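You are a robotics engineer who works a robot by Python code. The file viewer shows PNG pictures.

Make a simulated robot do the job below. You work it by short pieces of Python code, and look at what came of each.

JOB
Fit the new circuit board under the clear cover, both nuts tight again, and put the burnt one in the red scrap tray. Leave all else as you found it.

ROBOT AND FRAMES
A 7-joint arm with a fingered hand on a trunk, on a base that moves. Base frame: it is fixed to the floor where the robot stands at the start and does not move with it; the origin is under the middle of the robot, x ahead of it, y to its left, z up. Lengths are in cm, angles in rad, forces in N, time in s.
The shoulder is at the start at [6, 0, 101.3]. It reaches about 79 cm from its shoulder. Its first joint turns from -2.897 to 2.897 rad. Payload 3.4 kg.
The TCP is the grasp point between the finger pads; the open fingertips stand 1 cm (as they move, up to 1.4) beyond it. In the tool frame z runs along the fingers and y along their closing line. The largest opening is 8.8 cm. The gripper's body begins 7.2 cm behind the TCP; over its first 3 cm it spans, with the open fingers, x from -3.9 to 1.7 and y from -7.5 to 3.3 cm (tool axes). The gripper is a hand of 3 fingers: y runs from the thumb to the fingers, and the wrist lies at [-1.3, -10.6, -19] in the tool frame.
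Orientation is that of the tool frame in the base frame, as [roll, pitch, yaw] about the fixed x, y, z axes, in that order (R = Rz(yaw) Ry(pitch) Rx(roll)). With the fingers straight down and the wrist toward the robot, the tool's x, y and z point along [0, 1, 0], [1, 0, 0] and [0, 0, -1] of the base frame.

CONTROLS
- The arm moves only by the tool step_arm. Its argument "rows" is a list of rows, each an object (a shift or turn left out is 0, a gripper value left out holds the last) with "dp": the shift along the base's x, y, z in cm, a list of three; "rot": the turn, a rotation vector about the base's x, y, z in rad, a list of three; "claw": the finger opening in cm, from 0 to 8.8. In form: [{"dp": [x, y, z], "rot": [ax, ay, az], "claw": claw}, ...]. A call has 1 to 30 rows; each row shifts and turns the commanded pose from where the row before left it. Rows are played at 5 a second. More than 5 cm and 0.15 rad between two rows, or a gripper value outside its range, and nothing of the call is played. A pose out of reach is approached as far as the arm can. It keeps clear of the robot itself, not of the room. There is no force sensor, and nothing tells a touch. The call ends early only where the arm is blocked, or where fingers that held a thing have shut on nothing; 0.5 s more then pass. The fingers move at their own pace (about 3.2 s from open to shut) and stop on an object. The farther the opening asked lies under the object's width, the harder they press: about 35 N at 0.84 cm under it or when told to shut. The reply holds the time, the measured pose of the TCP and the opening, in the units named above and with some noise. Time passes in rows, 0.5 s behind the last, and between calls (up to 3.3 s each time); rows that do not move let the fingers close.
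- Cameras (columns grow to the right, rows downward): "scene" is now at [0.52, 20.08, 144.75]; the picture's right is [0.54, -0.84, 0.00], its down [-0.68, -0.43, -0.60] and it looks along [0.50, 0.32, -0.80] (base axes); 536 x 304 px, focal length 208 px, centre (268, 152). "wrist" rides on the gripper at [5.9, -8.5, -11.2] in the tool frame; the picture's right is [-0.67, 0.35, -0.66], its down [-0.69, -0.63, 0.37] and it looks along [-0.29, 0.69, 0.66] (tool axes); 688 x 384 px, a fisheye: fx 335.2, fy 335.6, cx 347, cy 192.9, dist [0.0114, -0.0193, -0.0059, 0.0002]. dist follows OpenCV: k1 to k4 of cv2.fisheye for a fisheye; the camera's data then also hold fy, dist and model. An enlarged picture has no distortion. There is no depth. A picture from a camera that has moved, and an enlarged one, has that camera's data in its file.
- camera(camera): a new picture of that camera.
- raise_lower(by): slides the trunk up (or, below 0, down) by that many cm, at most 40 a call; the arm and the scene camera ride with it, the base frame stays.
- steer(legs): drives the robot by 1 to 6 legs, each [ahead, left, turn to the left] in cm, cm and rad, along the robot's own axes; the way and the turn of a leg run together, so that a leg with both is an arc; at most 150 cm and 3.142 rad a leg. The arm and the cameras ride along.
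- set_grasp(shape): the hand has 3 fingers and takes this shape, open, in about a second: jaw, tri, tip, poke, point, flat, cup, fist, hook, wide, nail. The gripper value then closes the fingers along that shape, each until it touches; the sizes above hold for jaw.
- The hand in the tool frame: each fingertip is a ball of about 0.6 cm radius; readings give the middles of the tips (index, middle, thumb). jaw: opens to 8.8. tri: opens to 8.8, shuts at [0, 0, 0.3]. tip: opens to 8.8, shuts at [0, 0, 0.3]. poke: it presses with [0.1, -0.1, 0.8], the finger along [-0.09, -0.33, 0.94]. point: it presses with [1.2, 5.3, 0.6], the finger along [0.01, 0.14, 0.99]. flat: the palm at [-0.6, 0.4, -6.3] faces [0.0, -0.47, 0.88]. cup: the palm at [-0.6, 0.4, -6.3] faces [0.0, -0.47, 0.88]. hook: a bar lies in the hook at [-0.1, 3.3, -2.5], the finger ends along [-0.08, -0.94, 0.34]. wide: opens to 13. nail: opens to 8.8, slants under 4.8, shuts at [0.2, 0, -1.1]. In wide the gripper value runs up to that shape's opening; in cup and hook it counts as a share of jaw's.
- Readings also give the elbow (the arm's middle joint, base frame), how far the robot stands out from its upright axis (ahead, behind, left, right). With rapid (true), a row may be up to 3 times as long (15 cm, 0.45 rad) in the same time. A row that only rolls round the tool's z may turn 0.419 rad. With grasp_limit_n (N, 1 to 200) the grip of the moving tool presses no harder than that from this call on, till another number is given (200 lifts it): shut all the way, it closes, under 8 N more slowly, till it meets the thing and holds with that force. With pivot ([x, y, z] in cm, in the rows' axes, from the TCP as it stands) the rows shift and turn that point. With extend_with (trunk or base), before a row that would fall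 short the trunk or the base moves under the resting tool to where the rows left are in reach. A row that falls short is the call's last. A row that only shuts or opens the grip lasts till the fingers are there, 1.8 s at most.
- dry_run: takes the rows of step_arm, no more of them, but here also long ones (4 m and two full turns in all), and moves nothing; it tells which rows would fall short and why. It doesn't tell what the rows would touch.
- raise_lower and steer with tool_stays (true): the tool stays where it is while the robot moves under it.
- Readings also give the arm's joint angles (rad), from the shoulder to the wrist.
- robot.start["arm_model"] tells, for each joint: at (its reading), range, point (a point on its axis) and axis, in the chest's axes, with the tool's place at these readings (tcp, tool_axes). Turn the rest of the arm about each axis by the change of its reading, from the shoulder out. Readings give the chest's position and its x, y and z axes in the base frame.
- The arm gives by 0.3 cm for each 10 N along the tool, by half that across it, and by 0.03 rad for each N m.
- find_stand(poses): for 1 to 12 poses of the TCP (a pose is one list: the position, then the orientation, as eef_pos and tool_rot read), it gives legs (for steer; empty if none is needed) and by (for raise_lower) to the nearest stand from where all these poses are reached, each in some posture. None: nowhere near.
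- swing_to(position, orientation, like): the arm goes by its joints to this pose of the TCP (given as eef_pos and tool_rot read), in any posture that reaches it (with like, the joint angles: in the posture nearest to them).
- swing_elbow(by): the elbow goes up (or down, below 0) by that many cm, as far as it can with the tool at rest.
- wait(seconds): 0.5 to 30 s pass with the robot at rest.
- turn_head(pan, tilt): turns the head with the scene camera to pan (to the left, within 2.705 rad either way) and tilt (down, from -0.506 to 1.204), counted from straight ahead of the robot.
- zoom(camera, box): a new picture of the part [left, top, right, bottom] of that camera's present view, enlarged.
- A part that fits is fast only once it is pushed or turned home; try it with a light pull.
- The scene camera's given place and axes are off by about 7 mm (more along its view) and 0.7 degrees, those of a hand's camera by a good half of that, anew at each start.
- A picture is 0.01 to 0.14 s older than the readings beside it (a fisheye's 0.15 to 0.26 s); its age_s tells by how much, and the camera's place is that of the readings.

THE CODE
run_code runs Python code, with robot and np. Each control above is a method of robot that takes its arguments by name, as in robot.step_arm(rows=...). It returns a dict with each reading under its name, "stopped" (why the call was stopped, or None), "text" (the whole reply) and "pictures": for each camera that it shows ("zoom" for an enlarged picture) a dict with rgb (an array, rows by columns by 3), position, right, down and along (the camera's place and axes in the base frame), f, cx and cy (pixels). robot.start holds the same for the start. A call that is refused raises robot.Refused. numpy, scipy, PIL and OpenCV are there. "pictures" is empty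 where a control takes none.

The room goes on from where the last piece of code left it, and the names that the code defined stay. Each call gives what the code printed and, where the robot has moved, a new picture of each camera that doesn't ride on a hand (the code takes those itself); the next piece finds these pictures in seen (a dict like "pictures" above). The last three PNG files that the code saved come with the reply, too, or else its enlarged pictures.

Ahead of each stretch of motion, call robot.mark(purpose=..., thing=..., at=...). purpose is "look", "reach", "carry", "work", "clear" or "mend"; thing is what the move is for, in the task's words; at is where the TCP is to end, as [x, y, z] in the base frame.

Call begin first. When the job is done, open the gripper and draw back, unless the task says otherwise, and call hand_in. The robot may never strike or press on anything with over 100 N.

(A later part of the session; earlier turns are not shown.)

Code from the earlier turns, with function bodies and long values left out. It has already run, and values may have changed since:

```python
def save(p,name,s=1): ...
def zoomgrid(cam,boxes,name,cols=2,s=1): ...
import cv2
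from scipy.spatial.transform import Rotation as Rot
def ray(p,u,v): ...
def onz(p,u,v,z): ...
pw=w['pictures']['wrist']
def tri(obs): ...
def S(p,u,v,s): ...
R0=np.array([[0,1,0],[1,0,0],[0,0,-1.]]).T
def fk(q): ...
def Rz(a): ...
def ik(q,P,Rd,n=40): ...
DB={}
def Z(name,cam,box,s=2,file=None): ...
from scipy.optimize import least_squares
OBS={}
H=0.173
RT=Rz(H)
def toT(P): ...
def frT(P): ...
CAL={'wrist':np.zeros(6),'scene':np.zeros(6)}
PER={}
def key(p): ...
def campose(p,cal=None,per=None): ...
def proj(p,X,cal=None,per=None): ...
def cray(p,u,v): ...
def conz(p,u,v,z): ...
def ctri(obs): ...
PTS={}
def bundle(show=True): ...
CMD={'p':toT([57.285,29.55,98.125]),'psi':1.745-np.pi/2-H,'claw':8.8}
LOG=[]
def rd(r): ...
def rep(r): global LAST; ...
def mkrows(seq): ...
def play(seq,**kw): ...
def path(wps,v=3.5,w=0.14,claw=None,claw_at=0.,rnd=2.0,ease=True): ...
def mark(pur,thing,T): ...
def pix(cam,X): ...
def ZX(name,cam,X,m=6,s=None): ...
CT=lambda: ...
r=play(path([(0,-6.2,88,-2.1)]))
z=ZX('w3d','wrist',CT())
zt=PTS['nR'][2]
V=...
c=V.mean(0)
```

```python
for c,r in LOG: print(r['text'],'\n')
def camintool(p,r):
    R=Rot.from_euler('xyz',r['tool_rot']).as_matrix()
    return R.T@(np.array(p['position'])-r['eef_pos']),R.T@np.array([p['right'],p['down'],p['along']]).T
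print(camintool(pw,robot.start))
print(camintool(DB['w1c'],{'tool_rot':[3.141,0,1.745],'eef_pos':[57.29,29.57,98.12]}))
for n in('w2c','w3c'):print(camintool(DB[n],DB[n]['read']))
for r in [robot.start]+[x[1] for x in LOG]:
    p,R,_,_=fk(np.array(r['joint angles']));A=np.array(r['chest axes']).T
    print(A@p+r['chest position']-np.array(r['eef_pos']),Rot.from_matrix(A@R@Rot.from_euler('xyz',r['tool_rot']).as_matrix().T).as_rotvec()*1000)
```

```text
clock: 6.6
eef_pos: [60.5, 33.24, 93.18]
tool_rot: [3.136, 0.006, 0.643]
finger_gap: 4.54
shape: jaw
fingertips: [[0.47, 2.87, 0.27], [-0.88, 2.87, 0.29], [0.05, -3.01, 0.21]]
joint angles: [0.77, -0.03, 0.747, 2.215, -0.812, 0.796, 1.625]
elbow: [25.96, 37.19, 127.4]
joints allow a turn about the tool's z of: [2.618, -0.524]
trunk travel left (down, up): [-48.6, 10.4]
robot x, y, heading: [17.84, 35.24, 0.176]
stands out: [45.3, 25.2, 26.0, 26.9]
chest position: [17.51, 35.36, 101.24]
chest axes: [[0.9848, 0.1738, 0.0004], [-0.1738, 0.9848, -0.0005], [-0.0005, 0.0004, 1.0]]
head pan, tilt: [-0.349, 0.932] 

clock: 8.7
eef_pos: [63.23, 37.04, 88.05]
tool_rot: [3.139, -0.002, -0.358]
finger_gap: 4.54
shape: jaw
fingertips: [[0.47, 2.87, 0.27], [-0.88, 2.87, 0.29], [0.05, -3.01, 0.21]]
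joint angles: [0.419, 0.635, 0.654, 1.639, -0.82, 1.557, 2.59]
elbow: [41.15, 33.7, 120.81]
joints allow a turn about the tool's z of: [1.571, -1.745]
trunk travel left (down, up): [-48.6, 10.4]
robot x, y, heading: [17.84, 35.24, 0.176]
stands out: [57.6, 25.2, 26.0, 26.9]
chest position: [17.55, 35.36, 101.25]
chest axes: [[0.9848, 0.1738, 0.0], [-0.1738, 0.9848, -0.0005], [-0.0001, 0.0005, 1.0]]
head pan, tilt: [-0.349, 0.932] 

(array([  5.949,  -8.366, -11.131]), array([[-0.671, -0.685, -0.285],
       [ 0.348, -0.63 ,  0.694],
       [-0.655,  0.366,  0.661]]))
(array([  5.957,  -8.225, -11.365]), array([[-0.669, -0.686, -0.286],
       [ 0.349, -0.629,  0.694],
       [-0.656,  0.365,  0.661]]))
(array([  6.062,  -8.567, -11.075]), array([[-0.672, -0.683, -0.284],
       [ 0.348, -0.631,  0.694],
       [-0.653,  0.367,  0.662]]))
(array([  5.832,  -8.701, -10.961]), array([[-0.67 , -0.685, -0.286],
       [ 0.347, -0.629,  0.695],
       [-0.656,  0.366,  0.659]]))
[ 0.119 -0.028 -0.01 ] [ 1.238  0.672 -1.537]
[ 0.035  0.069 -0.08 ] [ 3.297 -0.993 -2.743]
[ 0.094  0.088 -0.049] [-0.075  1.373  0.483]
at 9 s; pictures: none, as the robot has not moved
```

```python
import inspect
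SIGP=np.array([.15,.15,.15,.002,.002,.002])
EXTRA=[]
def bundle(show=True):
    names=sorted({k for o in OBS.values() for k in o if len({key(DB[n]) for n,oo in OBS.items() if k in oo})>1})
    X0=np.array([ctri([(n,)+tuple(o[k]) for n,o in OBS.items() if k in o])[0] for k in names])
    keys=list(dict.fromkeys(key(DB[n]) for n in OBS)); idx={k:i for i,k in enumerate(names)}
    def un(x): return x[:6],x[6:12],x[12:12+6*len(keys)].reshape(-1,6),x[12+6*len(keys):].reshape(-1,3)
    def res(x,det=False):
        cw,cs,per,X=un(x);out=[cw/np.array([.25,.25,.35,.005,.005,.005]),cs/np.array([.45,.45,.8,.008,.008,.008])];D={}
        for i,k in enumerate(keys):
            far=k[0]=='scene' and k[1]<5
            out.append(per[i]/(np.array([.4,.4,.15,.002,.002,.005]) if far else SIGP))
        for n,o in OBS.items():
            p=DB[n];ks=[k for k in o if k in idx]
            if not ks: continue
            e=proj(p,X[[idx[k] for k in ks]],cw if p['cam']=='wrist' else cs,per[keys.index(key(p))])-np.array([o[k] for k in ks])
            D[n]=dict(zip(ks,np.round(np.linalg.norm(e,axis=1),1).tolist()));out.append(e.ravel()/p.get('sig',1.2))
        for f in EXTRA: out.append(np.atleast_1d(f(lambda k:X[idx[k]],cw)))
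        return D if det else np.concatenate(out)
    x0=np.r_[CAL['wrist'],CAL['scene'],np.zeros(6*len(keys)),X0.ravel()]
    s=least_squares(res,x0,x_scale='jac');cw,cs,per,X=un(s.x)
    sd=un(np.sqrt(np.diag(np.linalg.inv(s.jac.T@s.jac))))
    CAL['wrist']=cw;CAL['scene']=cs
    for i,k in enumerate(keys):PER[k]=per[i]
    for k in names:PTS[k]=X[idx[k]]
    print('wrist',cw[:3],cw[3:]*1000,'sd',sd[0][:3],sd[0][3:]*1000);print('scene',cs[:3],cs[3:]*1000)
    for i,k in enumerate(keys):print(k[0],np.array(k[1:]),RT.T@per[i][:3],RT.T@per[i][3:]*1000)
    if show:
        for k in names:print(k,toT(PTS[k]),sd[3][idx[k]])
    for n,d in res(s.x,True).items():print(n,'rms',round(float(np.sqrt(np.mean(np.square(list(d.values()))))),1),{k:v for k,v in d.items() if v>3})
bundle()
dist=lambda a,b:round(float(np.linalg.norm(PTS[a]-PTS[b])),3)
print(dist('bBL','bBR'),dist('bFL','bFR'),dist('bBL','bFL'),dist('bBR','bFR'),dist('sL','sR'),dist('cBL','cBR'),dist('cBR','cFR'),dist('NBL','NBR'),dist('NBR','NFR'))
zz=PTS['bBR'][2]+.86
print(np.linalg.norm(conz(DB['w3c'],1097,740,zz)-conz(DB['w3c'],1039,1291,zz))/15)
Z('w3f','wrist',[290,160,400,325],2)
```

```text
wrist [-0.053  0.463 -0.414] [ 5.006  0.853 -3.729] sd [0.195 0.145 0.221] [3.032 2.662 2.903]
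scene [-0.232 -0.296 -0.13 ] [ 0.015  7.051 12.53 ]
wrist [ 48.15  34.01 109.48] [-0.036 -0.035 -0.202] [ -0.087  -1.003 -10.052]
scene [ 16.51  48.4  144.76] [0.028 0.036 0.046] [-1.332 -0.003 -0.857]
scene [  0.52  20.08 144.75] [ 0.11  -0.091 -0.022] [ 1.084  0.947 -0.225]
wrist [ 60.23  43.82 104.17] [-0.129 -0.03   0.073] [0.32  0.777 3.165]
wrist [71.73 43.18 99.  ] [0.121 0.042 0.105] [-0.283 -0.265  7.754]
NBL [ -2.888 -19.902  76.718] [0.124 0.143 0.375]
NBR [  3.955 -20.041  76.731] [0.143 0.143 0.376]
NFR [  3.779 -25.415  76.785] [0.154 0.172 0.378]
Ncap1 [ -0.917 -21.096  77.323] [0.129 0.148 0.372]
Ncap2 [ -1.004 -24.03   77.312] [0.135 0.165 0.374]
Nchip [  0.753 -22.655  76.884] [0.137 0.156 0.376]
NhBL [ -2.433 -20.773  76.736] [0.126 0.147 0.375]
NhBR [  3.393 -21.502  76.774] [0.144 0.15  0.376]
NhFR [  3.305 -24.703  76.799] [0.15  0.168 0.378]
bBL [ 3.782  2.819 76.722] [0.137 0.173 0.373]
bBR [ 3.661 -3.991 76.736] [0.128 0.136 0.369]
bFL [-1.55   2.953 76.702] [0.128 0.166 0.367]
bFR [-1.721 -3.853 76.766] [0.119 0.131 0.367]
cBL [ 4.146  5.379 78.31 ] [0.139 0.189 0.362]
cBR [ 3.813 -6.537 78.419] [0.128 0.127 0.359]
cFL [-1.74   5.496 78.401] [0.131 0.181 0.357]
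cFR [-2.034 -6.375 78.454] [0.117 0.122 0.357]
cap1 [ 2.61   0.862 77.268] [0.128 0.158 0.364]
cap2 [-0.32   0.936 77.289] [0.124 0.155 0.363]
chip [ 1.045 -0.81  76.884] [0.124 0.147 0.366]
eLB [ 2.402  7.683 75.298] [0.14  0.203 0.379]
eLF [ 0.076  7.742 75.27 ] [0.138 0.2   0.378]
eRB [ 1.996 -8.76  75.406] [0.124 0.122 0.379]
eRF [-0.327 -8.712 75.43 ] [0.119 0.12  0.378]
nL [ 1.171  4.238 79.66 ] [0.13  0.176 0.351]
nR [ 0.922 -5.236 79.73 ] [0.12  0.127 0.35 ]
pBL [ 2.879  2.377 77.369] [0.132 0.168 0.367]
pBR [ 2.186 -3.472 77.339] [0.124 0.136 0.364]
pFL [-0.929  2.472 77.333] [0.127 0.163 0.365]
pFR [-1.037 -3.382 77.345] [0.119 0.133 0.364]
sL [ 1.182  4.23  79.466] [0.13  0.176 0.353]
sR [ 0.929 -5.237 79.541] [0.12  0.127 0.351]
w1c rms 1.3 {}
s1c rms 1.2 {}
s0c rms 1.2 {}
w2c rms 1.2 {}
w3c rms 0.9 {}
w3n rms 0.4 {}
s0n rms 0.7 {}
6.811 6.809 5.335 5.384 9.471 11.92 5.85 6.845 5.377
0.2559916948377387
w3f 3.96 times; it has an f, cx and cy of it (688, 688, 3) {'position': array([71.73, 43.18, 99.  ]), 'right': array([-0.75 , -0.088,  0.656]), 'down': array([-0.421,  0.829, -0.369]), 'along': array([-0.511, -0.553, -0.658]), 'f': 1327.6, 'cx': 352.5, 'cy': 131.5, 'age_s': 0.194}
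at 9 s; pictures: w3f.png
```

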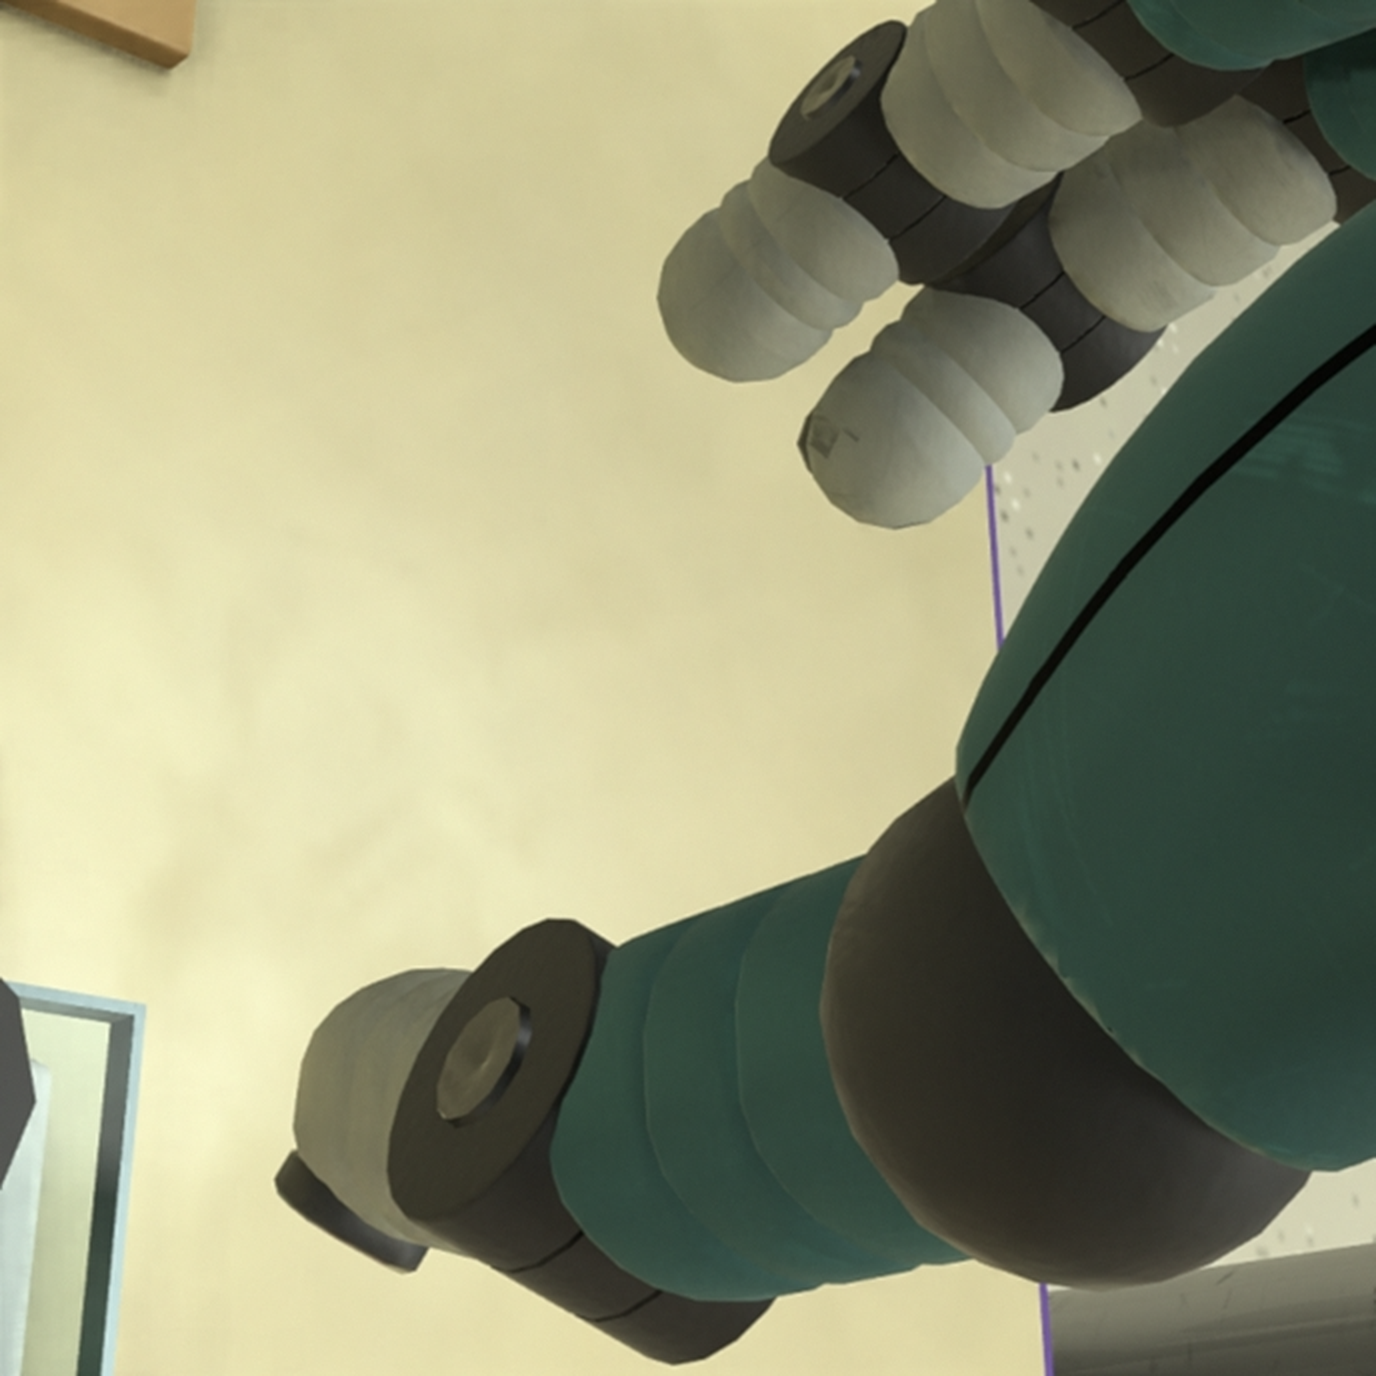

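```python
RCT=np.mean([camintool(pw,robot.start)[1]]+[camintool(DB[n],DB[n]['read'])[1] for n in('w2c','w3c')],0);U,_,Vt=np.linalg.svd(RCT);RCT=U@Vt
PCT=np.array([5.9,-8.5,-11.2])
def projtool(p,X,c):
    o=PCT+RCT@c[:3];R=RCT@Rot.from_rotvec(c[3:]).as_matrix();Y=(np.atleast_2d(X)-o)@R
    return np.c_[p['f']*Y[:,0]/Y[:,2]+p['cx'],p['f']*Y[:,1]/Y[:,2]+p['cy']]*p['s'],Y[:,2]
tips=np.array(LAST['fingertips'])
print(projtool(DB['w3f'],tips,np.zeros(6)));print(projtool(DB['w3f'],tips,CAL['wrist']))
SIGP=np.array([.15,.15,.15,.01,.01,.01])
bundle(False)
print(dist('bBL','bBR'),dist('bFL','bFR'),dist('bBL','bFL'),dist('bBR','bFR'),dist('sL','sR'),dist('cBL','cBR'),dist('cBR','cFR'),dist('NBL','NBR'),dist('NBR','NFR'))
for k in ('nL','nR','eLB','eLF','eRB','eRF'):print(k,toT(PTS[k]))
```

```text
(array([[ 718.459,  381.563],
       [ 854.22 ,  520.829],
       [ 371.008, 1227.696]]), array([17.022, 17.42 , 13.019]))
(array([[ 723.768,  321.598],
       [ 855.736,  459.816],
       [ 385.82 , 1119.997]]), array([17.434, 17.828, 13.41 ]))
wrist [-0.076  0.424 -0.359] [ 2.532 -0.535 -2.562] sd [0.197 0.15  0.226] [4.178 4.065 4.13 ]
scene [-0.207 -0.379 -0.18 ] [-1.422  3.635 10.258]
wrist [ 48.15  34.01 109.48] [-0.068 -0.019 -0.177] [-3.904 -3.448 -9.124]
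scene [ 16.51  48.4  144.76] [ 0.053  0.04  -0.007] [-3.536  0.023 -3.971]
scene [  0.52  20.08 144.75] [ 0.051 -0.23   0.037] [ 0.255  0.253 -3.072]
wrist [ 60.23  43.82 104.17] [-0.074 -0.051  0.04 ] [-2.031  1.502  7.642]
wrist [71.73 43.18 99.  ] [0.083 0.062 0.106] [-0.073 -4.397 15.69 ]
w1c rms 1.1 {}
s1c rms 1.1 {}
s0c rms 1.1 {}
w2c rms 1.2 {}
w3c rms 0.7 {}
w3n rms 0.3 {}
s0n rms 0.7 {}
6.818 6.828 5.357 5.389 9.49 11.941 5.855 6.856 5.406
nL [ 1.244  4.197 79.553]
nR [ 1.011 -5.298 79.614]
eLB [ 2.483  7.647 75.162]
eLF [ 0.15   7.703 75.139]
eRB [ 2.116 -8.836 75.233]
eRF [-0.211 -8.793 75.256]
at 9 s; pictures: none, as the robot has not moved
```

```python
def usearm(p,r):
    R=Rot.from_euler('xyz',r['tool_rot']).as_matrix()
    p.setdefault('pos0',np.array(p['position']));p['position']=np.array(r['eef_pos'])+R@PCT;p['Rc']=R@RCT
DB['w1c']['read']={'tool_rot':[3.141,0,1.745],'eef_pos':[57.285,29.55,98.125]}
for n in('w1c','w2c','w3c'):usearm(DB[n],DB[n]['read'])
for n in('w3n','w3f'):usearm(DB[n],LAST)
def lev(*ks,s=.02): return lambda X,cw:(np.array([X(k)[2] for k in ks])-np.mean([X(k)[2] for k in ks]))/s
tips3=tips.copy()
EXTRA[:]=[lev('bBL','bBR','bFL','bFR'),lev('cBL','cBR','cFL','cFR',s=.04),lev('eLB','eLF','eRB','eRF'),lev('nL','nR',s=.01),lev('sL','sR',s=.01),lev('pBL','pBR','pFL','pFR'),lev('NBL','NBR','NFR','NhBL','NhBR','NhFR')]
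SIGP=np.array([.12,.12,.12,.008,.008,.008])
def summ():
    print(dist('bBL','bBR'),dist('bFL','bFR'),dist('bBL','bFL'),dist('bBR','bFR'),dist('sL','sR'),dist('cBL','cBR'),dist('cBR','cFR'),dist('NBL','NBR'),dist('NBR','NFR'))
    for k in ('nL','nR','eLB','eRF'):print(k,toT(PTS[k]))
    print(projtool(DB['w3f'],tips3,CAL['wrist'])[0].ravel())
bundle(False);summ()
EXTRA.append(lambda X,cw:((projtool(DB['w3f'],tips3,cw)[0]-[[745,293],[895,437],[420,1100]])/np.array([[8],[8],[20]])).ravel())
bundle(False);summ()
```

```text
wrist [ 0.022  0.449 -0.252] [ 1.55  -1.184 -2.298] sd [0.191 0.141 0.217] [3.867 3.645 3.85 ]
scene [ 0.04  -0.407  0.131] [-0.029  2.05  15.315]
wrist [ 47.88  33.89 109.32] [-0.015 -0.014 -0.025] [ -1.218  -5.76  -10.23 ]
scene [ 16.51  48.4  144.76] [ 0.033  0.004 -0.003] [-2.734  1.321 -4.506]
scene [  0.52  20.08 144.75] [ 0.025 -0.204  0.028] [ 0.613  0.236 -3.522]
wrist [ 60.14  43.67 104.3 ] [-0.057 -0.019  0.017] [ 3.212 -0.13   4.366]
wrist [71.72 42.97 99.24] [ 0.037  0.048 -0.008] [ 4.09  -1.017 13.457]
w1c rms 1.1 {}
s1c rms 1.1 {}
s0c rms 1.2 {}
w2c rms 1.2 {}
w3c rms 0.7 {}
w3n rms 0.4 {}
s0n rms 0.8 {}
6.768 6.779 5.321 5.353 9.422 11.85 5.815 6.806 5.371
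nL [ 1.07   4.04  79.842]
nR [ 0.814 -5.386 79.844]
eLB [ 2.32   7.484 75.494]
eRF [-0.41 -8.83 75.5 ]
[ 717.912  314.935  851.525  454.149  374.001 1123.178]
wrist [-0.184  0.573 -0.118] [ 1.003 -2.143 -1.973] sd [0.066 0.069 0.162] [3.642 3.479 3.771]
scene [ 0.008 -0.244  0.153] [-0.267  1.88  15.461]
wrist [ 47.88  33.89 109.32] [-0.003 -0.009 -0.01 ] [ -1.622  -6.745 -10.028]
scene [ 16.51  48.4  144.76] [ 0.028  0.005 -0.006] [-2.766  1.533 -4.476]
scene [  0.52  20.08 144.75] [-0.023 -0.183  0.021] [ 0.631  0.246 -3.54 ]
wrist [ 60.14  43.67 104.3 ] [-0.051 -0.027  0.02 ] [ 2.293 -0.238  4.502]
wrist [71.72 42.97 99.24] [ 0.028  0.048 -0.018] [ 3.803 -0.104 13.661]
w1c rms 1.0 {}
s1c rms 1.1 {}
s0c rms 1.2 {}
w2c rms 1.2 {}
w3c rms 0.7 {}
w3n rms 0.4 {}
s0n rms 0.8 {}
6.789 6.8 5.338 5.369 9.451 11.887 5.833 6.827 5.387
nL [ 1.08   4.102 79.502]
nR [ 0.823 -5.353 79.503]
eLB [ 2.335  7.557 75.138]
eRF [-0.405 -8.808 75.145]
[ 752.525  294.763  886.486  435.424  415.23  1105.416]
at 9 s; pictures: none, as the robot has not moved
```

```python
r=robot.wait(seconds=0.5);rep(r)
p=robot.zoom(camera='wrist',box=[178,251,277,384])['pictures']['zoom'];p.update(s=2,cam='wrist',read=r);DB['w3e']=p;print(p['position'],camintool(p,r)[0])
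p2=robot.zoom(camera='wrist',box=[200,62,300,170])['pictures']['zoom'];p2.update(s=2,cam='wrist',read=r);DB['w3m']=p2
def gray(p): return cv2.cvtColor(p['rgb'].astype('uint8'),cv2.COLOR_RGB2GRAY)
def track(a,b,obs,win=31):
    ks=list(obs);P=np.array([obs[k] for k in ks],np.float32)/DB[a]['s']-.5
    Q,st,er=cv2.calcOpticalFlowPyrLK(gray(DB[a]),gray(DB[b]),P[:,None],None,winSize=(win,win),maxLevel=3)
    Q=(Q[:,0]+.5)*DB[b]['s'];return {k:tuple(np.round(q,1).tolist()) for k,q,s in zip(ks,Q.astype(float),st) if s}
o=track('w3c','w3e',OBS['w3c']);print({k:np.round(np.array(o[k])-OBS['w3c'][k],1).tolist() for k in o})
o2=track('w3n','w3m',OBS['w3n']);print({k:np.round(np.array(o2[k])-OBS['w3n'][k],1).tolist() for k in o2})
```

```text
t=9.2 T=[ 0.113 -6.385 88.04 ] err=[ 0.113 -0.185  0.04 ] psi=-2.100 (+0.000) tilt=[ 0.    -0.003] gap=4.54 stop=None
   tips [[0.47, 2.87, 0.27], [-0.88, 2.87, 0.29], [0.05, -3.01, 0.21]] q [0.419, 0.635, 0.653, 1.641, -0.82, 1.557, 2.59] chest z 101.25
[71.71 43.18 99.  ] [  5.845  -8.698 -10.971]
{'nR': [11.5, 4.7], 'sR': [11.6, 4.6], 'cBR': [6.5, 12.2], 'cFR': [9.2, -3.5], 'eRB': [0.2, 7.0], 'eRF': [1.1, 2.6], 'pBR': [16.5, 10.2], 'pFR': [15.8, 0.4], 'bBR': [17.8, 7.3], 'bFR': [14.5, -1.1], 'cap1': [30.2, 16.8], 'cap2': [30.5, 1.8]}
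{'NhFR': [-47.0, -10.5], 'NhBR': [-40.2, -5.3], 'NhBL': [-28.9, -12.9], 'NFR': [-48.9, -13.9], 'NBR': [-37.1, -2.9], 'NBL': [-25.5, -12.8], 'Ncap1': [-32.0, -11.9], 'Ncap2': [-38.0, -15.5], 'Nchip': [-32.5, 3.6]}
at 9 s; pictures: scene, 064_zoom.png, 065_zoom.png
```

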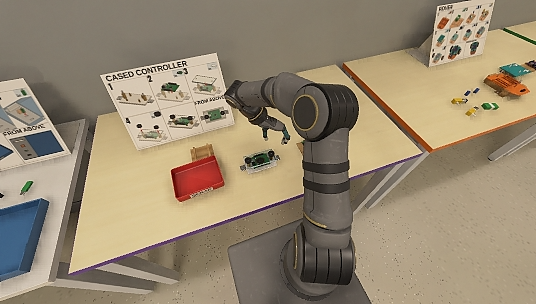

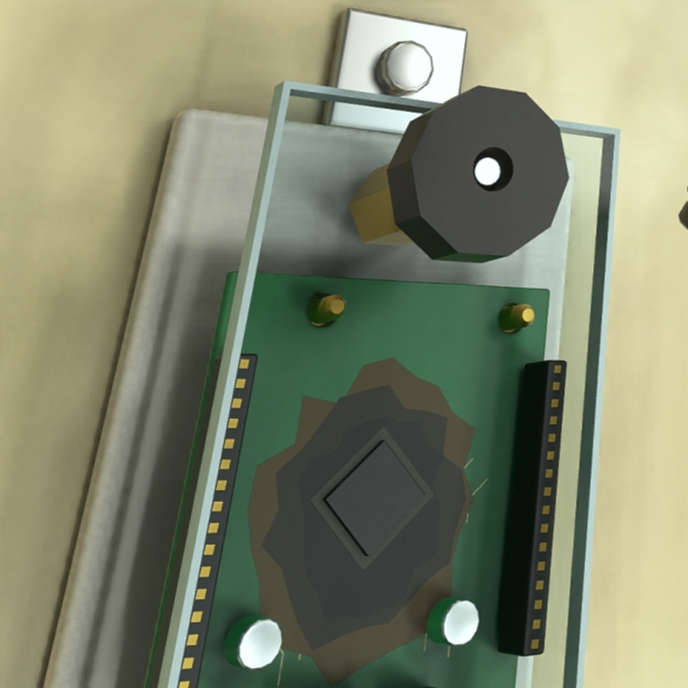

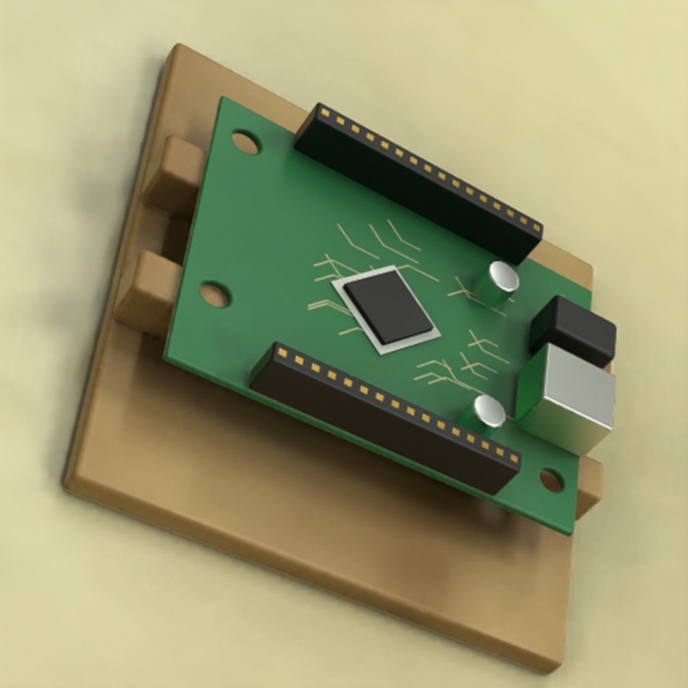

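```python
o2.pop('Nchip');OBS['w3e']=o;OBS['w3m']=o2
LOOSE=set()
def key(p): return (p['cam'],)+tuple(np.round(p['position'],2))+(p.get('loose',0),)
for n in('w2c','w3c','w3n'):DB[n]['loose']=1
def bundle(show=True):
    names=sorted({k for o in OBS.values() for k in o if len({key(DB[n]) for n,oo in OBS.items() if k in oo})>1})
    X0=np.array([PTS[k] if k in PTS else ctri([(n,)+tuple(o[k]) for n,o in OBS.items() if k in o])[0] for k in names])
    keys=list(dict.fromkeys(key(DB[n]) for n in OBS)); idx={k:i for i,k in enumerate(names)}
    def un(x): return x[:6],x[6:12],x[12:12+6*len(keys)].reshape(-1,6),x[12+6*len(keys):].reshape(-1,3)
    def res(x,det=False):
        cw,cs,per,X=un(x);out=[cw/np.array([.3,.3,.4,.005,.005,.005]),cs/np.array([.45,.45,.8,.008,.008,.008])];D={}
        for i,k in enumerate(keys):
            far=k[0]=='scene' and k[1]<5
            out.append(per[i]/(np.array([.4,.4,.15,.002,.002,.005]) if far else np.array([.4,.4,.25,.005,.005,.03]) if k[-1] else SIGP))
        for n,o in OBS.items():
            p=DB[n];ks=[k for k in o if k in idx]
            if not ks: continue
            e=proj(p,X[[idx[k] for k in ks]],cw if p['cam']=='wrist' else cs,per[keys.index(key(p))])-np.array([o[k] for k in ks])
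            D[n]=dict(zip(ks,np.round(np.linalg.norm(e,axis=1),1).tolist()));out.append(e.ravel()/p.get('sig',1.2))
        for f in EXTRA: out.append(np.atleast_1d(f(lambda k:X[idx[k]],cw)))
        return D if det else np.concatenate(out)
    x0=np.r_[CAL['wrist'],CAL['scene'],np.zeros(6*len(keys)),X0.ravel()]
    s=least_squares(res,x0,x_scale='jac');cw,cs,per,X=un(s.x)
    sd=un(np.sqrt(np.diag(np.linalg.inv(s.jac.T@s.jac))))
    CAL['wrist']=cw;CAL['scene']=cs
    for i,k in enumerate(keys):PER[k]=per[i]
    for k in names:PTS[k]=X[idx[k]]
    print('cost',round(s.cost,1),'wrist',cw[:3],cw[3:]*1000,'sd',sd[0][:3],sd[0][3:]*1000);print('scene',cs[:3],cs[3:]*1000)
    for i,k in enumerate(keys):print(k[0],np.array(k[1:]),RT.T@per[i][:3],RT.T@per[i][3:]*1000)
    if show:
        for k in names:print(k,toT(PTS[k]))
    print([(n,round(float(np.sqrt(np.mean(np.square(list(d.values()))))),1),{k:v for k,v in d.items() if v>3}) for n,d in res(s.x,True).items()])
def usecam(p):
    if 'pos0' in p:p['position']=p['pos0']
    p.pop('Rc',None)
DB['w3n']['read']=DB['w3c']['read']
WV=['w1c','w2c','w3c','w3n','w3e','w3m']
for n in WV:usecam(DB[n])
bundle(False);summ()
for n in WV:usearm(DB[n],DB[n]['read'])
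bundle(False);summ()
```

```text
cost 74.4 wrist [-0.208  0.537 -0.338] [-0.365 -1.303 -1.048] sd [0.061 0.068 0.169] [3.426 3.11  3.528]
scene [ 0.053 -0.324 -0.084] [-1.261 -1.213 10.336]
wrist [ 48.15  34.01 109.48   0.  ] [-0.057 -0.016 -0.125] [ 0.046 -4.642 -2.004]
scene [ 16.51  48.4  144.76   0.  ] [ 0.03   0.013 -0.008] [-3.191  1.889 -2.736]
scene [  0.52  20.08 144.75   0.  ] [ 0.04  -0.295  0.036] [ 0.608  0.292 -1.893]
wrist [ 60.23  43.82 104.17   1.  ] [-0.227 -0.07   0.121] [ 0.324  0.728 15.027]
wrist [71.73 43.18 99.    1.  ] [-0.148  0.133  0.177] [ 3.255 -1.449 23.885]
wrist [71.71 43.18 99.    0.  ] [0.057 0.024 0.041] [-2.694  0.403  1.858]
[('w1c', 1.2, {}), ('s1c', 1.1, {}), ('s0c', 1.3, {}), ('w2c', 1.2, {}), ('w3c', 1.4, {'bBR': 4.1}), ('w3n', 0.6, {}), ('s0n', 0.7, {}), ('w3e', 1.7, {'bBR': 4.7}), ('w3m', 0.5, {})]
6.816 6.815 5.342 5.371 9.463 11.903 5.843 6.842 5.405
nL [ 1.031  4.386 79.579]
nR [ 0.852 -5.086 79.58 ]
eLB [ 2.253  7.853 75.206]
eRF [-0.359 -8.555 75.215]
[ 753.434  296.128  885.771  434.788  423.458 1094.977]
cost 73.0 wrist [-0.195  0.551 -0.154] [-0.402 -1.504 -0.45 ] sd [0.061 0.067 0.168] [3.429 3.113 3.528]
scene [ 0.192 -0.249  0.307] [-0.362 -0.056 11.595]
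wrist [ 47.88  33.89 109.32   0.  ] [-0.012 -0.035  0.023] [-2.397 -6.888 -2.365]
scene [ 16.51  48.4  144.76   0.  ] [ 0.026 -0.    -0.012] [-2.796  1.414 -3.331]
scene [  0.52  20.08 144.75   0.  ] [ 0.035 -0.25   0.027] [ 0.581  0.241 -2.324]
wrist [ 60.14  43.67 104.3    1.  ] [-0.223 -0.02   0.071] [ 1.651 -0.677 12.45 ]
wrist [71.72 42.97 99.24  1.  ] [-0.196  0.164  0.065] [ 3.654 -0.358 22.387]
wrist [71.69 42.98 99.23  0.  ] [ 0.021  0.045 -0.059] [-2.332  1.648 -0.845]
[('w1c', 1.2, {}), ('s1c', 1.1, {}), ('s0c', 1.3, {}), ('w2c', 1.2, {}), ('w3c', 1.4, {'bBR': 4.0}), ('w3n', 0.6, {}), ('s0n', 0.7, {}), ('w3e', 1.7, {'bBR': 4.7}), ('w3m', 0.5, {})]
6.772 6.77 5.311 5.337 9.403 11.827 5.806 6.797 5.369
nL [ 0.913  4.129 79.698]
nR [ 0.713 -5.281 79.7  ]
eLB [ 2.142  7.572 75.355]
eRF [-0.491 -8.723 75.363]
[ 752.39   294.315  886.229  434.382  417.83  1103.94 ]
at 9 s; pictures: none, as the robot has not moved
```

```python
def hold(seq,n=2): return seq+[(seq[-1][0],seq[-1][1],None)]*n
r=play(hold(path([(0.6,-5.15,82.0,-2.857)],claw=4.0)))
def ring(T,rad,dz=(0,)): return [frT(np.array(T)+[rad*np.cos(t),rad*np.sin(t),z]) for t in np.arange(0,6.28,.5) for z in dz]
z=ZX('w4','wrist',[PTS[k] for k in('cBR','cFR','eRB','eRF','nR','cap1','cap2')],m=8);print(camintool(z,r)[0])
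ZX('s4','scene',CT()+[r['eef_pos']],m=4);
```

```text
t=11.3 T=[ 0.667 -5.243 81.88 ] err=[ 0.067 -0.093 -0.12 ] psi=-2.858 (-0.001) tilt=[-0.003 -0.003] gap=4.05 stop=None
   tips [[0.46, 2.63, 0.34], [-0.91, 2.58, 0.3], [0.0, -2.66, 0.16]] q [0.202, 0.89, 0.288, 1.292, -0.36, 1.641, 3.012] chest z 101.26
   EXTRA {"joints allow a turn about the tool's z of": [0.873, -6.283]}
w4 [216. 204. 367. 369.] 3.53 times; (688, 688, 3)
[  5.809  -8.604 -11.289]
s4 [237. 145. 285. 175.] 10.13 times (304, 536, 3)
at 11 s; pictures: scene, w4.png, s4.png
```

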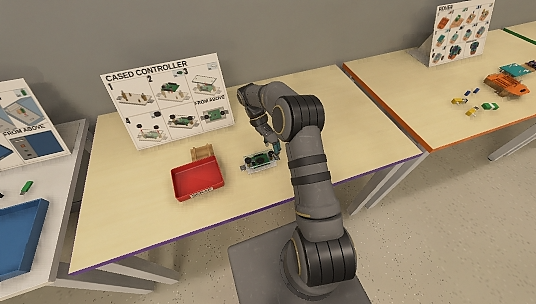

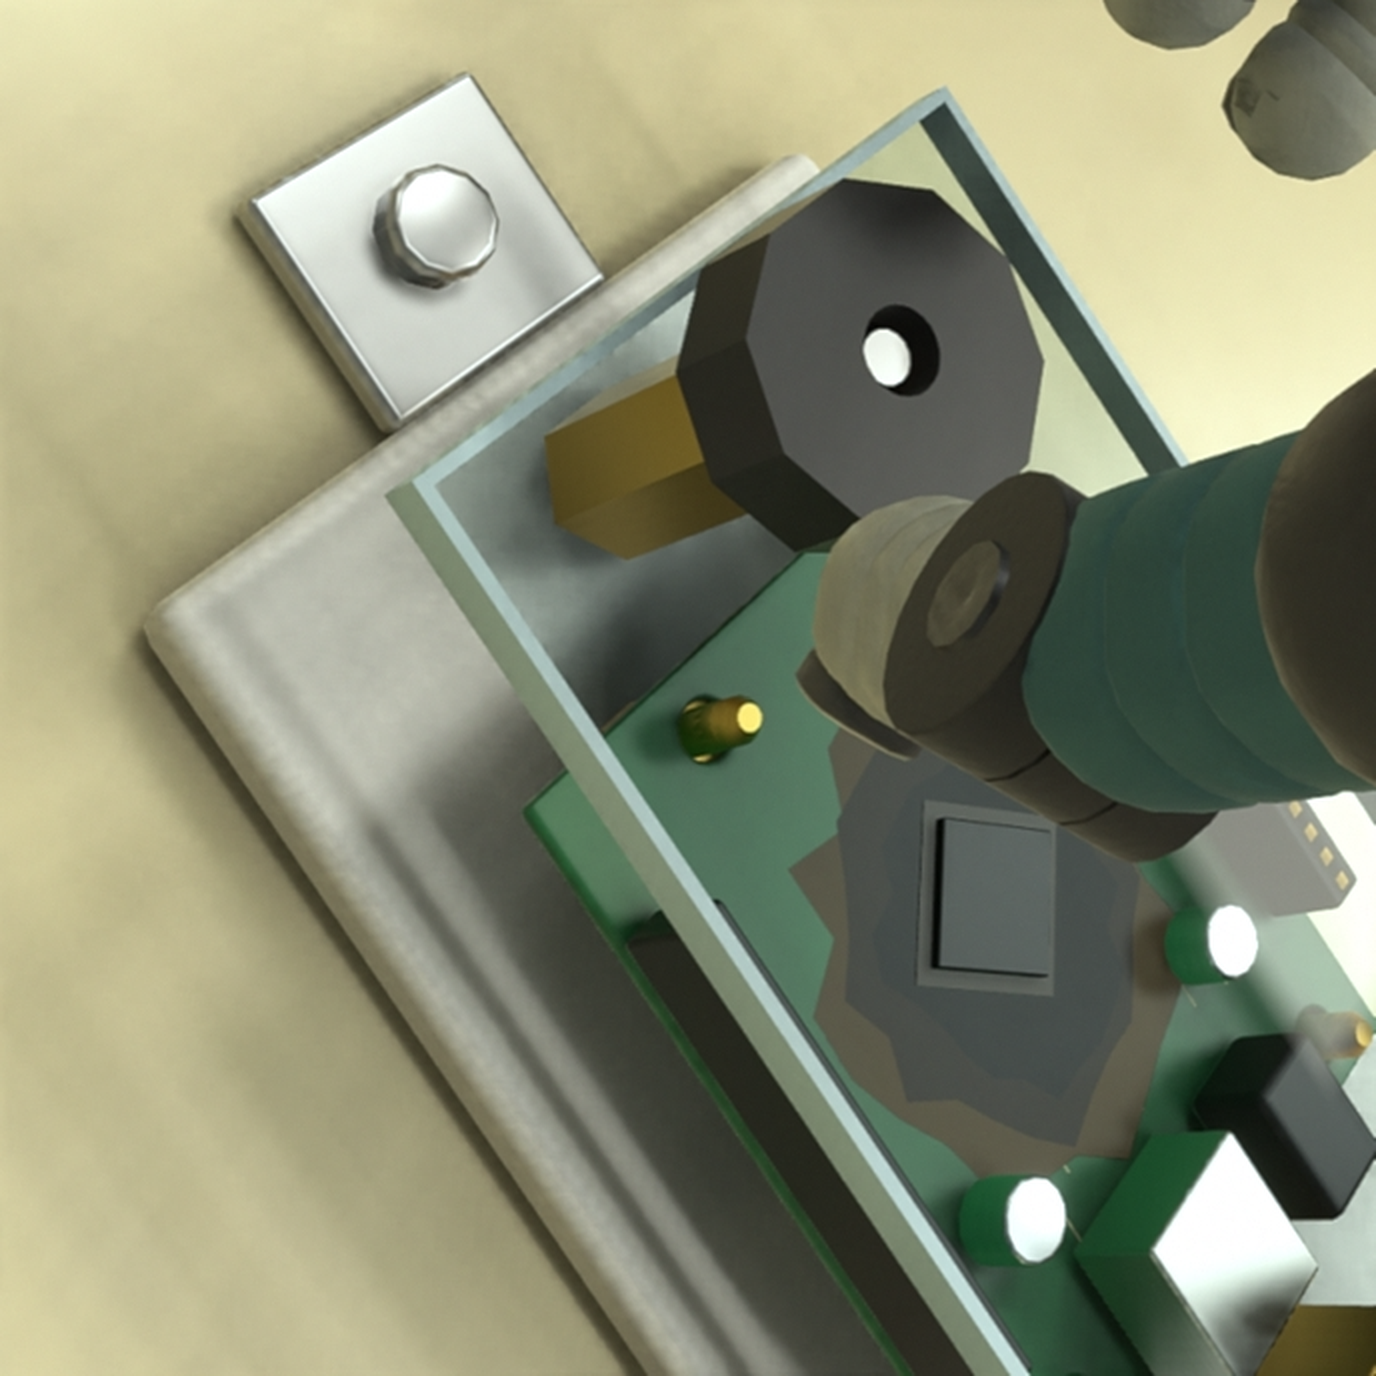

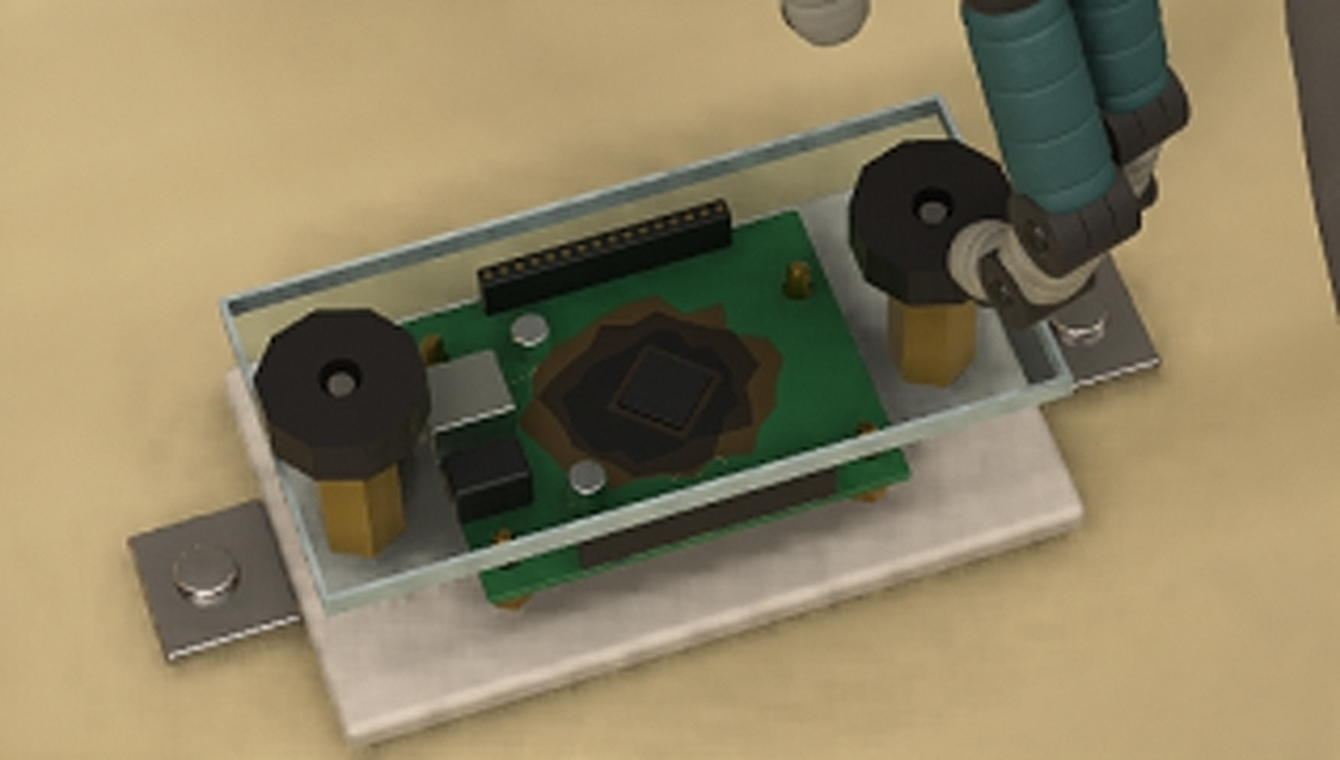

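```python
OBS['w4']=dict(nR=(901,350),sR=(887,357),cFR=(945,87),cBR=(412,482),eRF=(469,72),eRB=(244,203),pBR=(749,719),pFL=(1364,1033),bBR=(527,808),cap1=(1036,1220),cap2=(1233,941),chip=(997,898))
OBS['w3e'].pop('bBR',None)
WV.append('w4')
DB['w1c']['cmd']={'p':toT([57.285,29.55,98.125]),'psi':1.745-np.pi/2-H}
for n in('w3n','w3e','w3m'):DB[n]['cmd']=DB['w3c']['cmd']
def usecmd(p):
    usearm(p,{'tool_rot':p['read']['tool_rot'],'eef_pos':frT(p['cmd']['p'])})
def toolpose(p):
    o,R=campose(p);c=CAL['wrist'];Rt=R@(RCT@Rot.from_rotvec(c[3:]).as_matrix()).T
    return o-Rt@(PCT+RCT@c[:3]),Rt
def intool(p,X):
    t,R=toolpose(p);return (np.array(X)-t)@R
SIGP=np.array([.08,.08,.08,.003,.003,.003])
for f in (usecam,usecmd,lambda p:usearm(p,p['read'])):
    for n in WV:f(DB[n])
    bundle(False);summ();print('nut in tool',intool(DB['w4'],PTS['nR']),'delta T',toT(PTS['nR'])-toT(toolpose(DB['w4'])[0]),'\n')
```

```text
cost 72.3 wrist [-0.212  0.596 -0.329] [ 2.218 -0.618 -0.825] sd [0.051 0.06  0.121] [2.936 2.391 2.834]
scene [ 0.139 -0.32  -0.072] [-1.967  0.451 10.861]
wrist [ 48.15  34.01 109.48   0.  ] [-0.046 -0.014 -0.093] [-0.303 -0.779 -3.015]
scene [ 16.51  48.4  144.76   0.  ] [ 0.011 -0.002 -0.005] [-1.813  1.234 -0.935]
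scene [  0.52  20.08 144.75   0.  ] [-0.026 -0.172  0.04 ] [ 1.27   0.402 -0.922]
wrist [ 60.23  43.82 104.17   1.  ] [-0.272 -0.109  0.132] [ 1.943  1.893 13.745]
wrist [71.73 43.18 99.    1.  ] [-0.23   0.066  0.196] [ 4.983 -2.363 22.281]
wrist [71.71 43.18 99.    0.  ] [-0.03  -0.048  0.056] [-0.965 -0.613  0.266]
wrist [73.87 36.87 93.15  0.  ] [ 0.086  0.074 -0.003] [0.945 1.727 1.762]
[('w1c', 1.2, {}), ('s1c', 1.2, {}), ('s0c', 1.3, {}), ('w2c', 1.2, {}), ('w3c', 0.8, {}), ('w3n', 0.6, {}), ('s0n', 0.7, {}), ('w3e', 1.1, {}), ('w3m', 0.5, {}), ('w4', 1.0, {})]
6.799 6.812 5.337 5.371 9.455 11.895 5.834 6.836 5.402
nL [ 0.946  4.353 79.578]
nR [ 0.764 -5.114 79.579]
eLB [ 2.164  7.819 75.206]
eRF [-0.45  -8.576 75.226]
[ 752.286  293.991  884.722  432.908  422.229 1091.451]
nut in tool [0.035 0.039 2.408] delta T [-0.039 -0.049 -2.408] 

cost 69.4 wrist [-0.221  0.589 -0.185] [ 1.857  0.043 -1.104] sd [0.051 0.059 0.121] [2.936 2.393 2.835]
scene [ 0.251 -0.179  0.23 ] [-1.418  0.553 11.336]
wrist [ 47.88  33.89 109.32   0.  ] [-0.025  0.012 -0.   ] [-0.634 -2.187 -1.483]
scene [ 16.51  48.4  144.76   0.  ] [ 0.006 -0.007 -0.006] [-1.637  1.245 -1.037]
scene [  0.52  20.08 144.75   0.  ] [-0.008 -0.105  0.027] [ 1.241  0.319 -0.809]
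wrist [ 59.83  43.77 104.12   1.  ] [-0.064 -0.105  0.201] [ 4.136 -0.144 12.796]
wrist [71.56 43.12 99.19  1.  ] [-0.235  0.082  0.064] [ 5.04  -1.93  22.509]
wrist [71.55 43.14 99.19  0.  ] [-0.048 -0.051 -0.07 ] [-0.863 -0.243 -0.746]
wrist [73.73 36.82 93.18  0.  ] [0.08  0.05  0.041] [0.918 1.294 2.098]
[('w1c', 1.2, {}), ('s1c', 1.2, {}), ('s0c', 1.3, {}), ('w2c', 1.2, {}), ('w3c', 0.8, {}), ('w3n', 0.6, {}), ('s0n', 0.7, {}), ('w3e', 1.1, {}), ('w3m', 0.5, {}), ('w4', 1.0, {})]
6.763 6.774 5.31 5.342 9.405 11.832 5.803 6.799 5.372
nL [ 0.756  4.252 79.628]
nR [ 0.567 -5.164 79.629]
eLB [ 1.972  7.701 75.284]
eRF [-0.637 -8.603 75.3  ]
[ 752.329  294.371  885.758  434.422  419.001 1100.82 ]
nut in tool [0.023 0.092 2.429] delta T [-0.092 -0.053 -2.428] 

cost 71.9 wrist [-0.223  0.602 -0.218] [ 1.751  0.552 -0.676] sd [0.051 0.06  0.121] [2.936 2.392 2.833]
scene [ 0.248 -0.176  0.052] [-1.161  1.134 12.111]
wrist [ 47.88  33.89 109.32   0.  ] [-0.01  -0.038  0.012] [-1.234 -2.414 -2.279]
scene [ 16.51  48.4  144.76   0.  ] [ 0.008 -0.008 -0.006] [-1.704  1.085 -1.165]
scene [  0.52  20.08 144.75   0.  ] [-0.087 -0.118  0.03 ] [ 1.22   0.376 -0.831]
wrist [ 60.14  43.67 104.3    1.  ] [-0.27  -0.033  0.021] [ 4.226  0.255 12.243]
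wrist [71.72 42.97 99.24  1.  ] [-0.275  0.149 -0.006] [ 5.609 -1.979 21.932]
wrist [71.69 42.98 99.23  0.  ] [-0.066  0.017 -0.127] [-0.119 -0.305 -1.393]
wrist [73.82 36.74 93.06  0.  ] [0.094 0.029 0.11 ] [1.101 1.436 1.606]
[('w1c', 1.1, {}), ('s1c', 1.2, {}), ('s0c', 1.3, {}), ('w2c', 1.2, {}), ('w3c', 0.8, {}), ('w3n', 0.6, {}), ('s0n', 0.7, {}), ('w3e', 1.1, {}), ('w3m', 0.5, {}), ('w4', 1.0, {})]
6.787 6.799 5.331 5.363 9.441 11.876 5.826 6.824 5.39
nL [ 0.835  4.202 79.551]
nR [ 0.637 -5.25  79.552]
eLB [ 2.061  7.661 75.192]
eRF [-0.575 -8.699 75.209]
[ 751.167  292.084  884.394  431.851  419.072 1096.06 ]
nut in tool [-0.001  0.097  2.457] delta T [-0.104 -0.031 -2.456]
at 11 s; pictures: none, as the robot has not moved
```

```python
for n in WV:usecmd(DB[n])
import io,contextlib
with contextlib.redirect_stdout(io.StringIO()): bundle(False)
NR=np.array([0.54,-5.19])
mark('reach','right nut',[*NR,79.35])
r=play(path([(*NR,79.35,-2.857)],v=1.2))
r=play(hold([(CMD['p'],CMD['psi'],1.6)],3),grasp_limit_n=20)
def ZT(name,s=1.5,box=(255,190,385,320)):
    z=robot.zoom(camera='wrist',box=list(box))['pictures']['zoom'];z.update(s=s,cam='wrist',read=LAST,cmd=dict(CMD));DB[name]=z;usecmd(z);save(z,name+'.png',s);return z
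def ZS(name,s=2,box=(237,145,285,175)):
    z=robot.zoom(camera='scene',box=list(box))['pictures']['zoom'];z.update(s=s,cam='scene',read=LAST,cmd=dict(CMD));DB[name]=z;save(z,name+'.png',s);return z
ZT('w5');ZS('s5');
```

```text
t=12.6 T=[ 0.791 -5.234 79.44 ] err=[ 0.251 -0.044  0.09 ] psi=-2.856 (+0.001) tilt=[-0.003 -0.003] gap=4.05 stop=None
   tips [[0.46, 2.63, 0.34], [-0.91, 2.58, 0.3], [0.0, -2.66, 0.16]] q [0.108, 0.93, 0.138, 1.29, -0.276, 1.569, 2.962] chest z 101.28
   EXTRA {"joints allow a turn about the tool's z of": [0.873, -6.283]}
t=14.8 T=[ 0.768 -5.251 79.42 ] err=[ 0.228 -0.061  0.07 ] psi=-2.859 (-0.002) tilt=[-0.004 -0.004] gap=1.98 stop=None
   tips [[0.54, 1.55, 0.3], [-0.9, 1.46, 0.4], [0.07, -1.59, 0.21]] q [0.108, 0.93, 0.138, 1.29, -0.276, 1.569, 2.962] chest z 101.28
   EXTRA {"joints allow a turn about the tool's z of": [0.873, -6.283]}
at 15 s; pictures: scene, w5.png, s5.png
```

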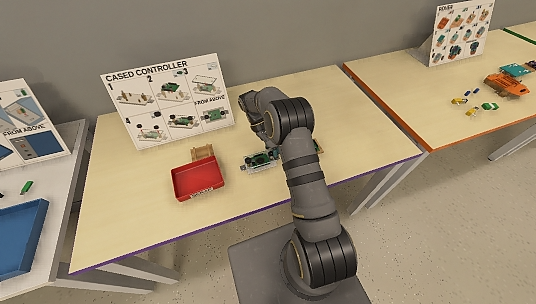

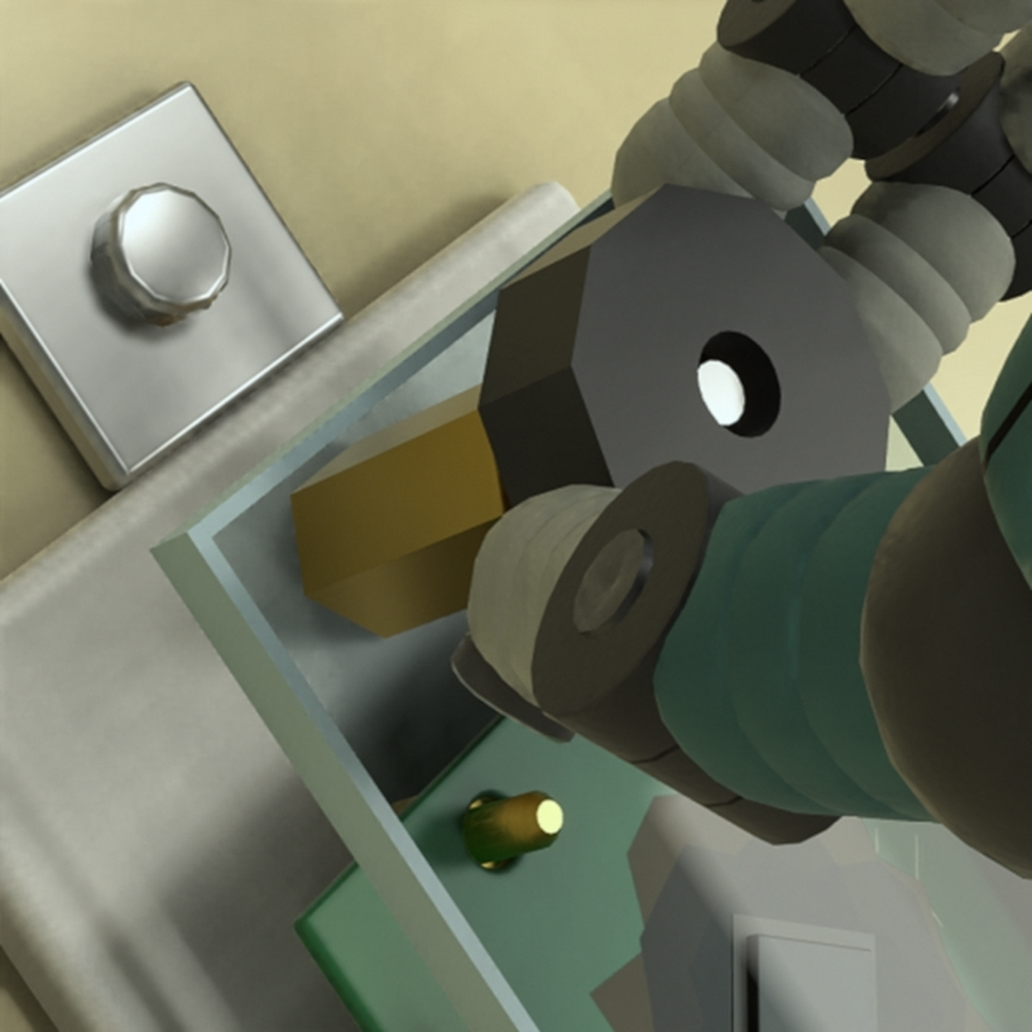

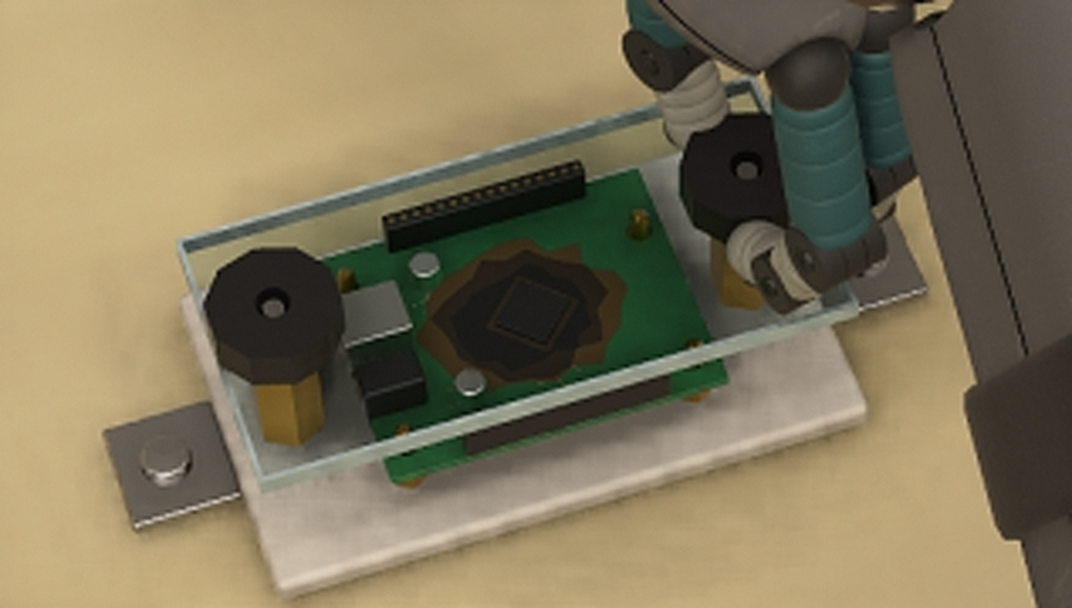

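```python
def pnp(n,obs,sig=np.array([.3,.3,.3,.004,.004,.01])):
    p=DB[n];ks=list(obs);X=np.array([PTS[k] for k in ks]);U=np.array([obs[k] for k in ks],float)
    s=least_squares(lambda e:np.r_[(proj(p,X,None,e)-U).ravel()/1.5,e/sig],np.zeros(6),x_scale='jac');PER[key(p)]=s.x
    t,R=toolpose(p);M=RT.T@R@R0.T
    print(n,'res',dict(zip(ks,np.round(np.linalg.norm(proj(p,X)-U,axis=1),1).tolist())),'\n  true TCP',toT(t),'minus cmd',toT(t)-p['cmd']['p'],'psi',round(np.arctan2(M[1,0],M[0,0]),4),'tilt',(RT.T@R)[:2,2])
pnp('w5',dict(nR=(739,384),sR=(720,392),pBR=(549,816),cBR=(187,533),eRF=(189,82),bBR=(297,922)))
print(intool(DB['w5'],PTS['nR']))
mark('work','right nut',[*NR,79.4])
r=play(hold(path([(*NR,79.39,-2.857+1.57)],w=0.148,claw=1.2),1))
ZT('w6');ZS('s6');
```

```text
w5 res {'nR': 0.3, 'sR': 1.2, 'pBR': 1.8, 'cBR': 1.6, 'eRF': 0.9, 'bBR': 3.5} 
  true TCP [ 0.578 -5.249 79.356] minus cmd [ 0.038 -0.059  0.006] psi -2.857 tilt [-0.006 -0.002]
[-0.084 -0.011 -0.273]
t=17.8 T=[ 0.684 -5.266 79.3  ] err=[ 0.144 -0.076 -0.09 ] psi=-1.286 (+0.001) tilt=[-0.001 -0.002] gap=1.63 stop=None
   tips [[0.54, 1.52, 0.34], [-0.9, 1.33, 0.3], [0.07, -1.59, 0.21]] q [0.012, 0.524, 0.159, 2.03, -1.093, 0.836, 2.276] chest z 101.23
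   EXTRA {"joints allow a turn about the tool's z of": [2.443, -6.283]}
at 18 s; pictures: scene, w6.png, s6.png
```

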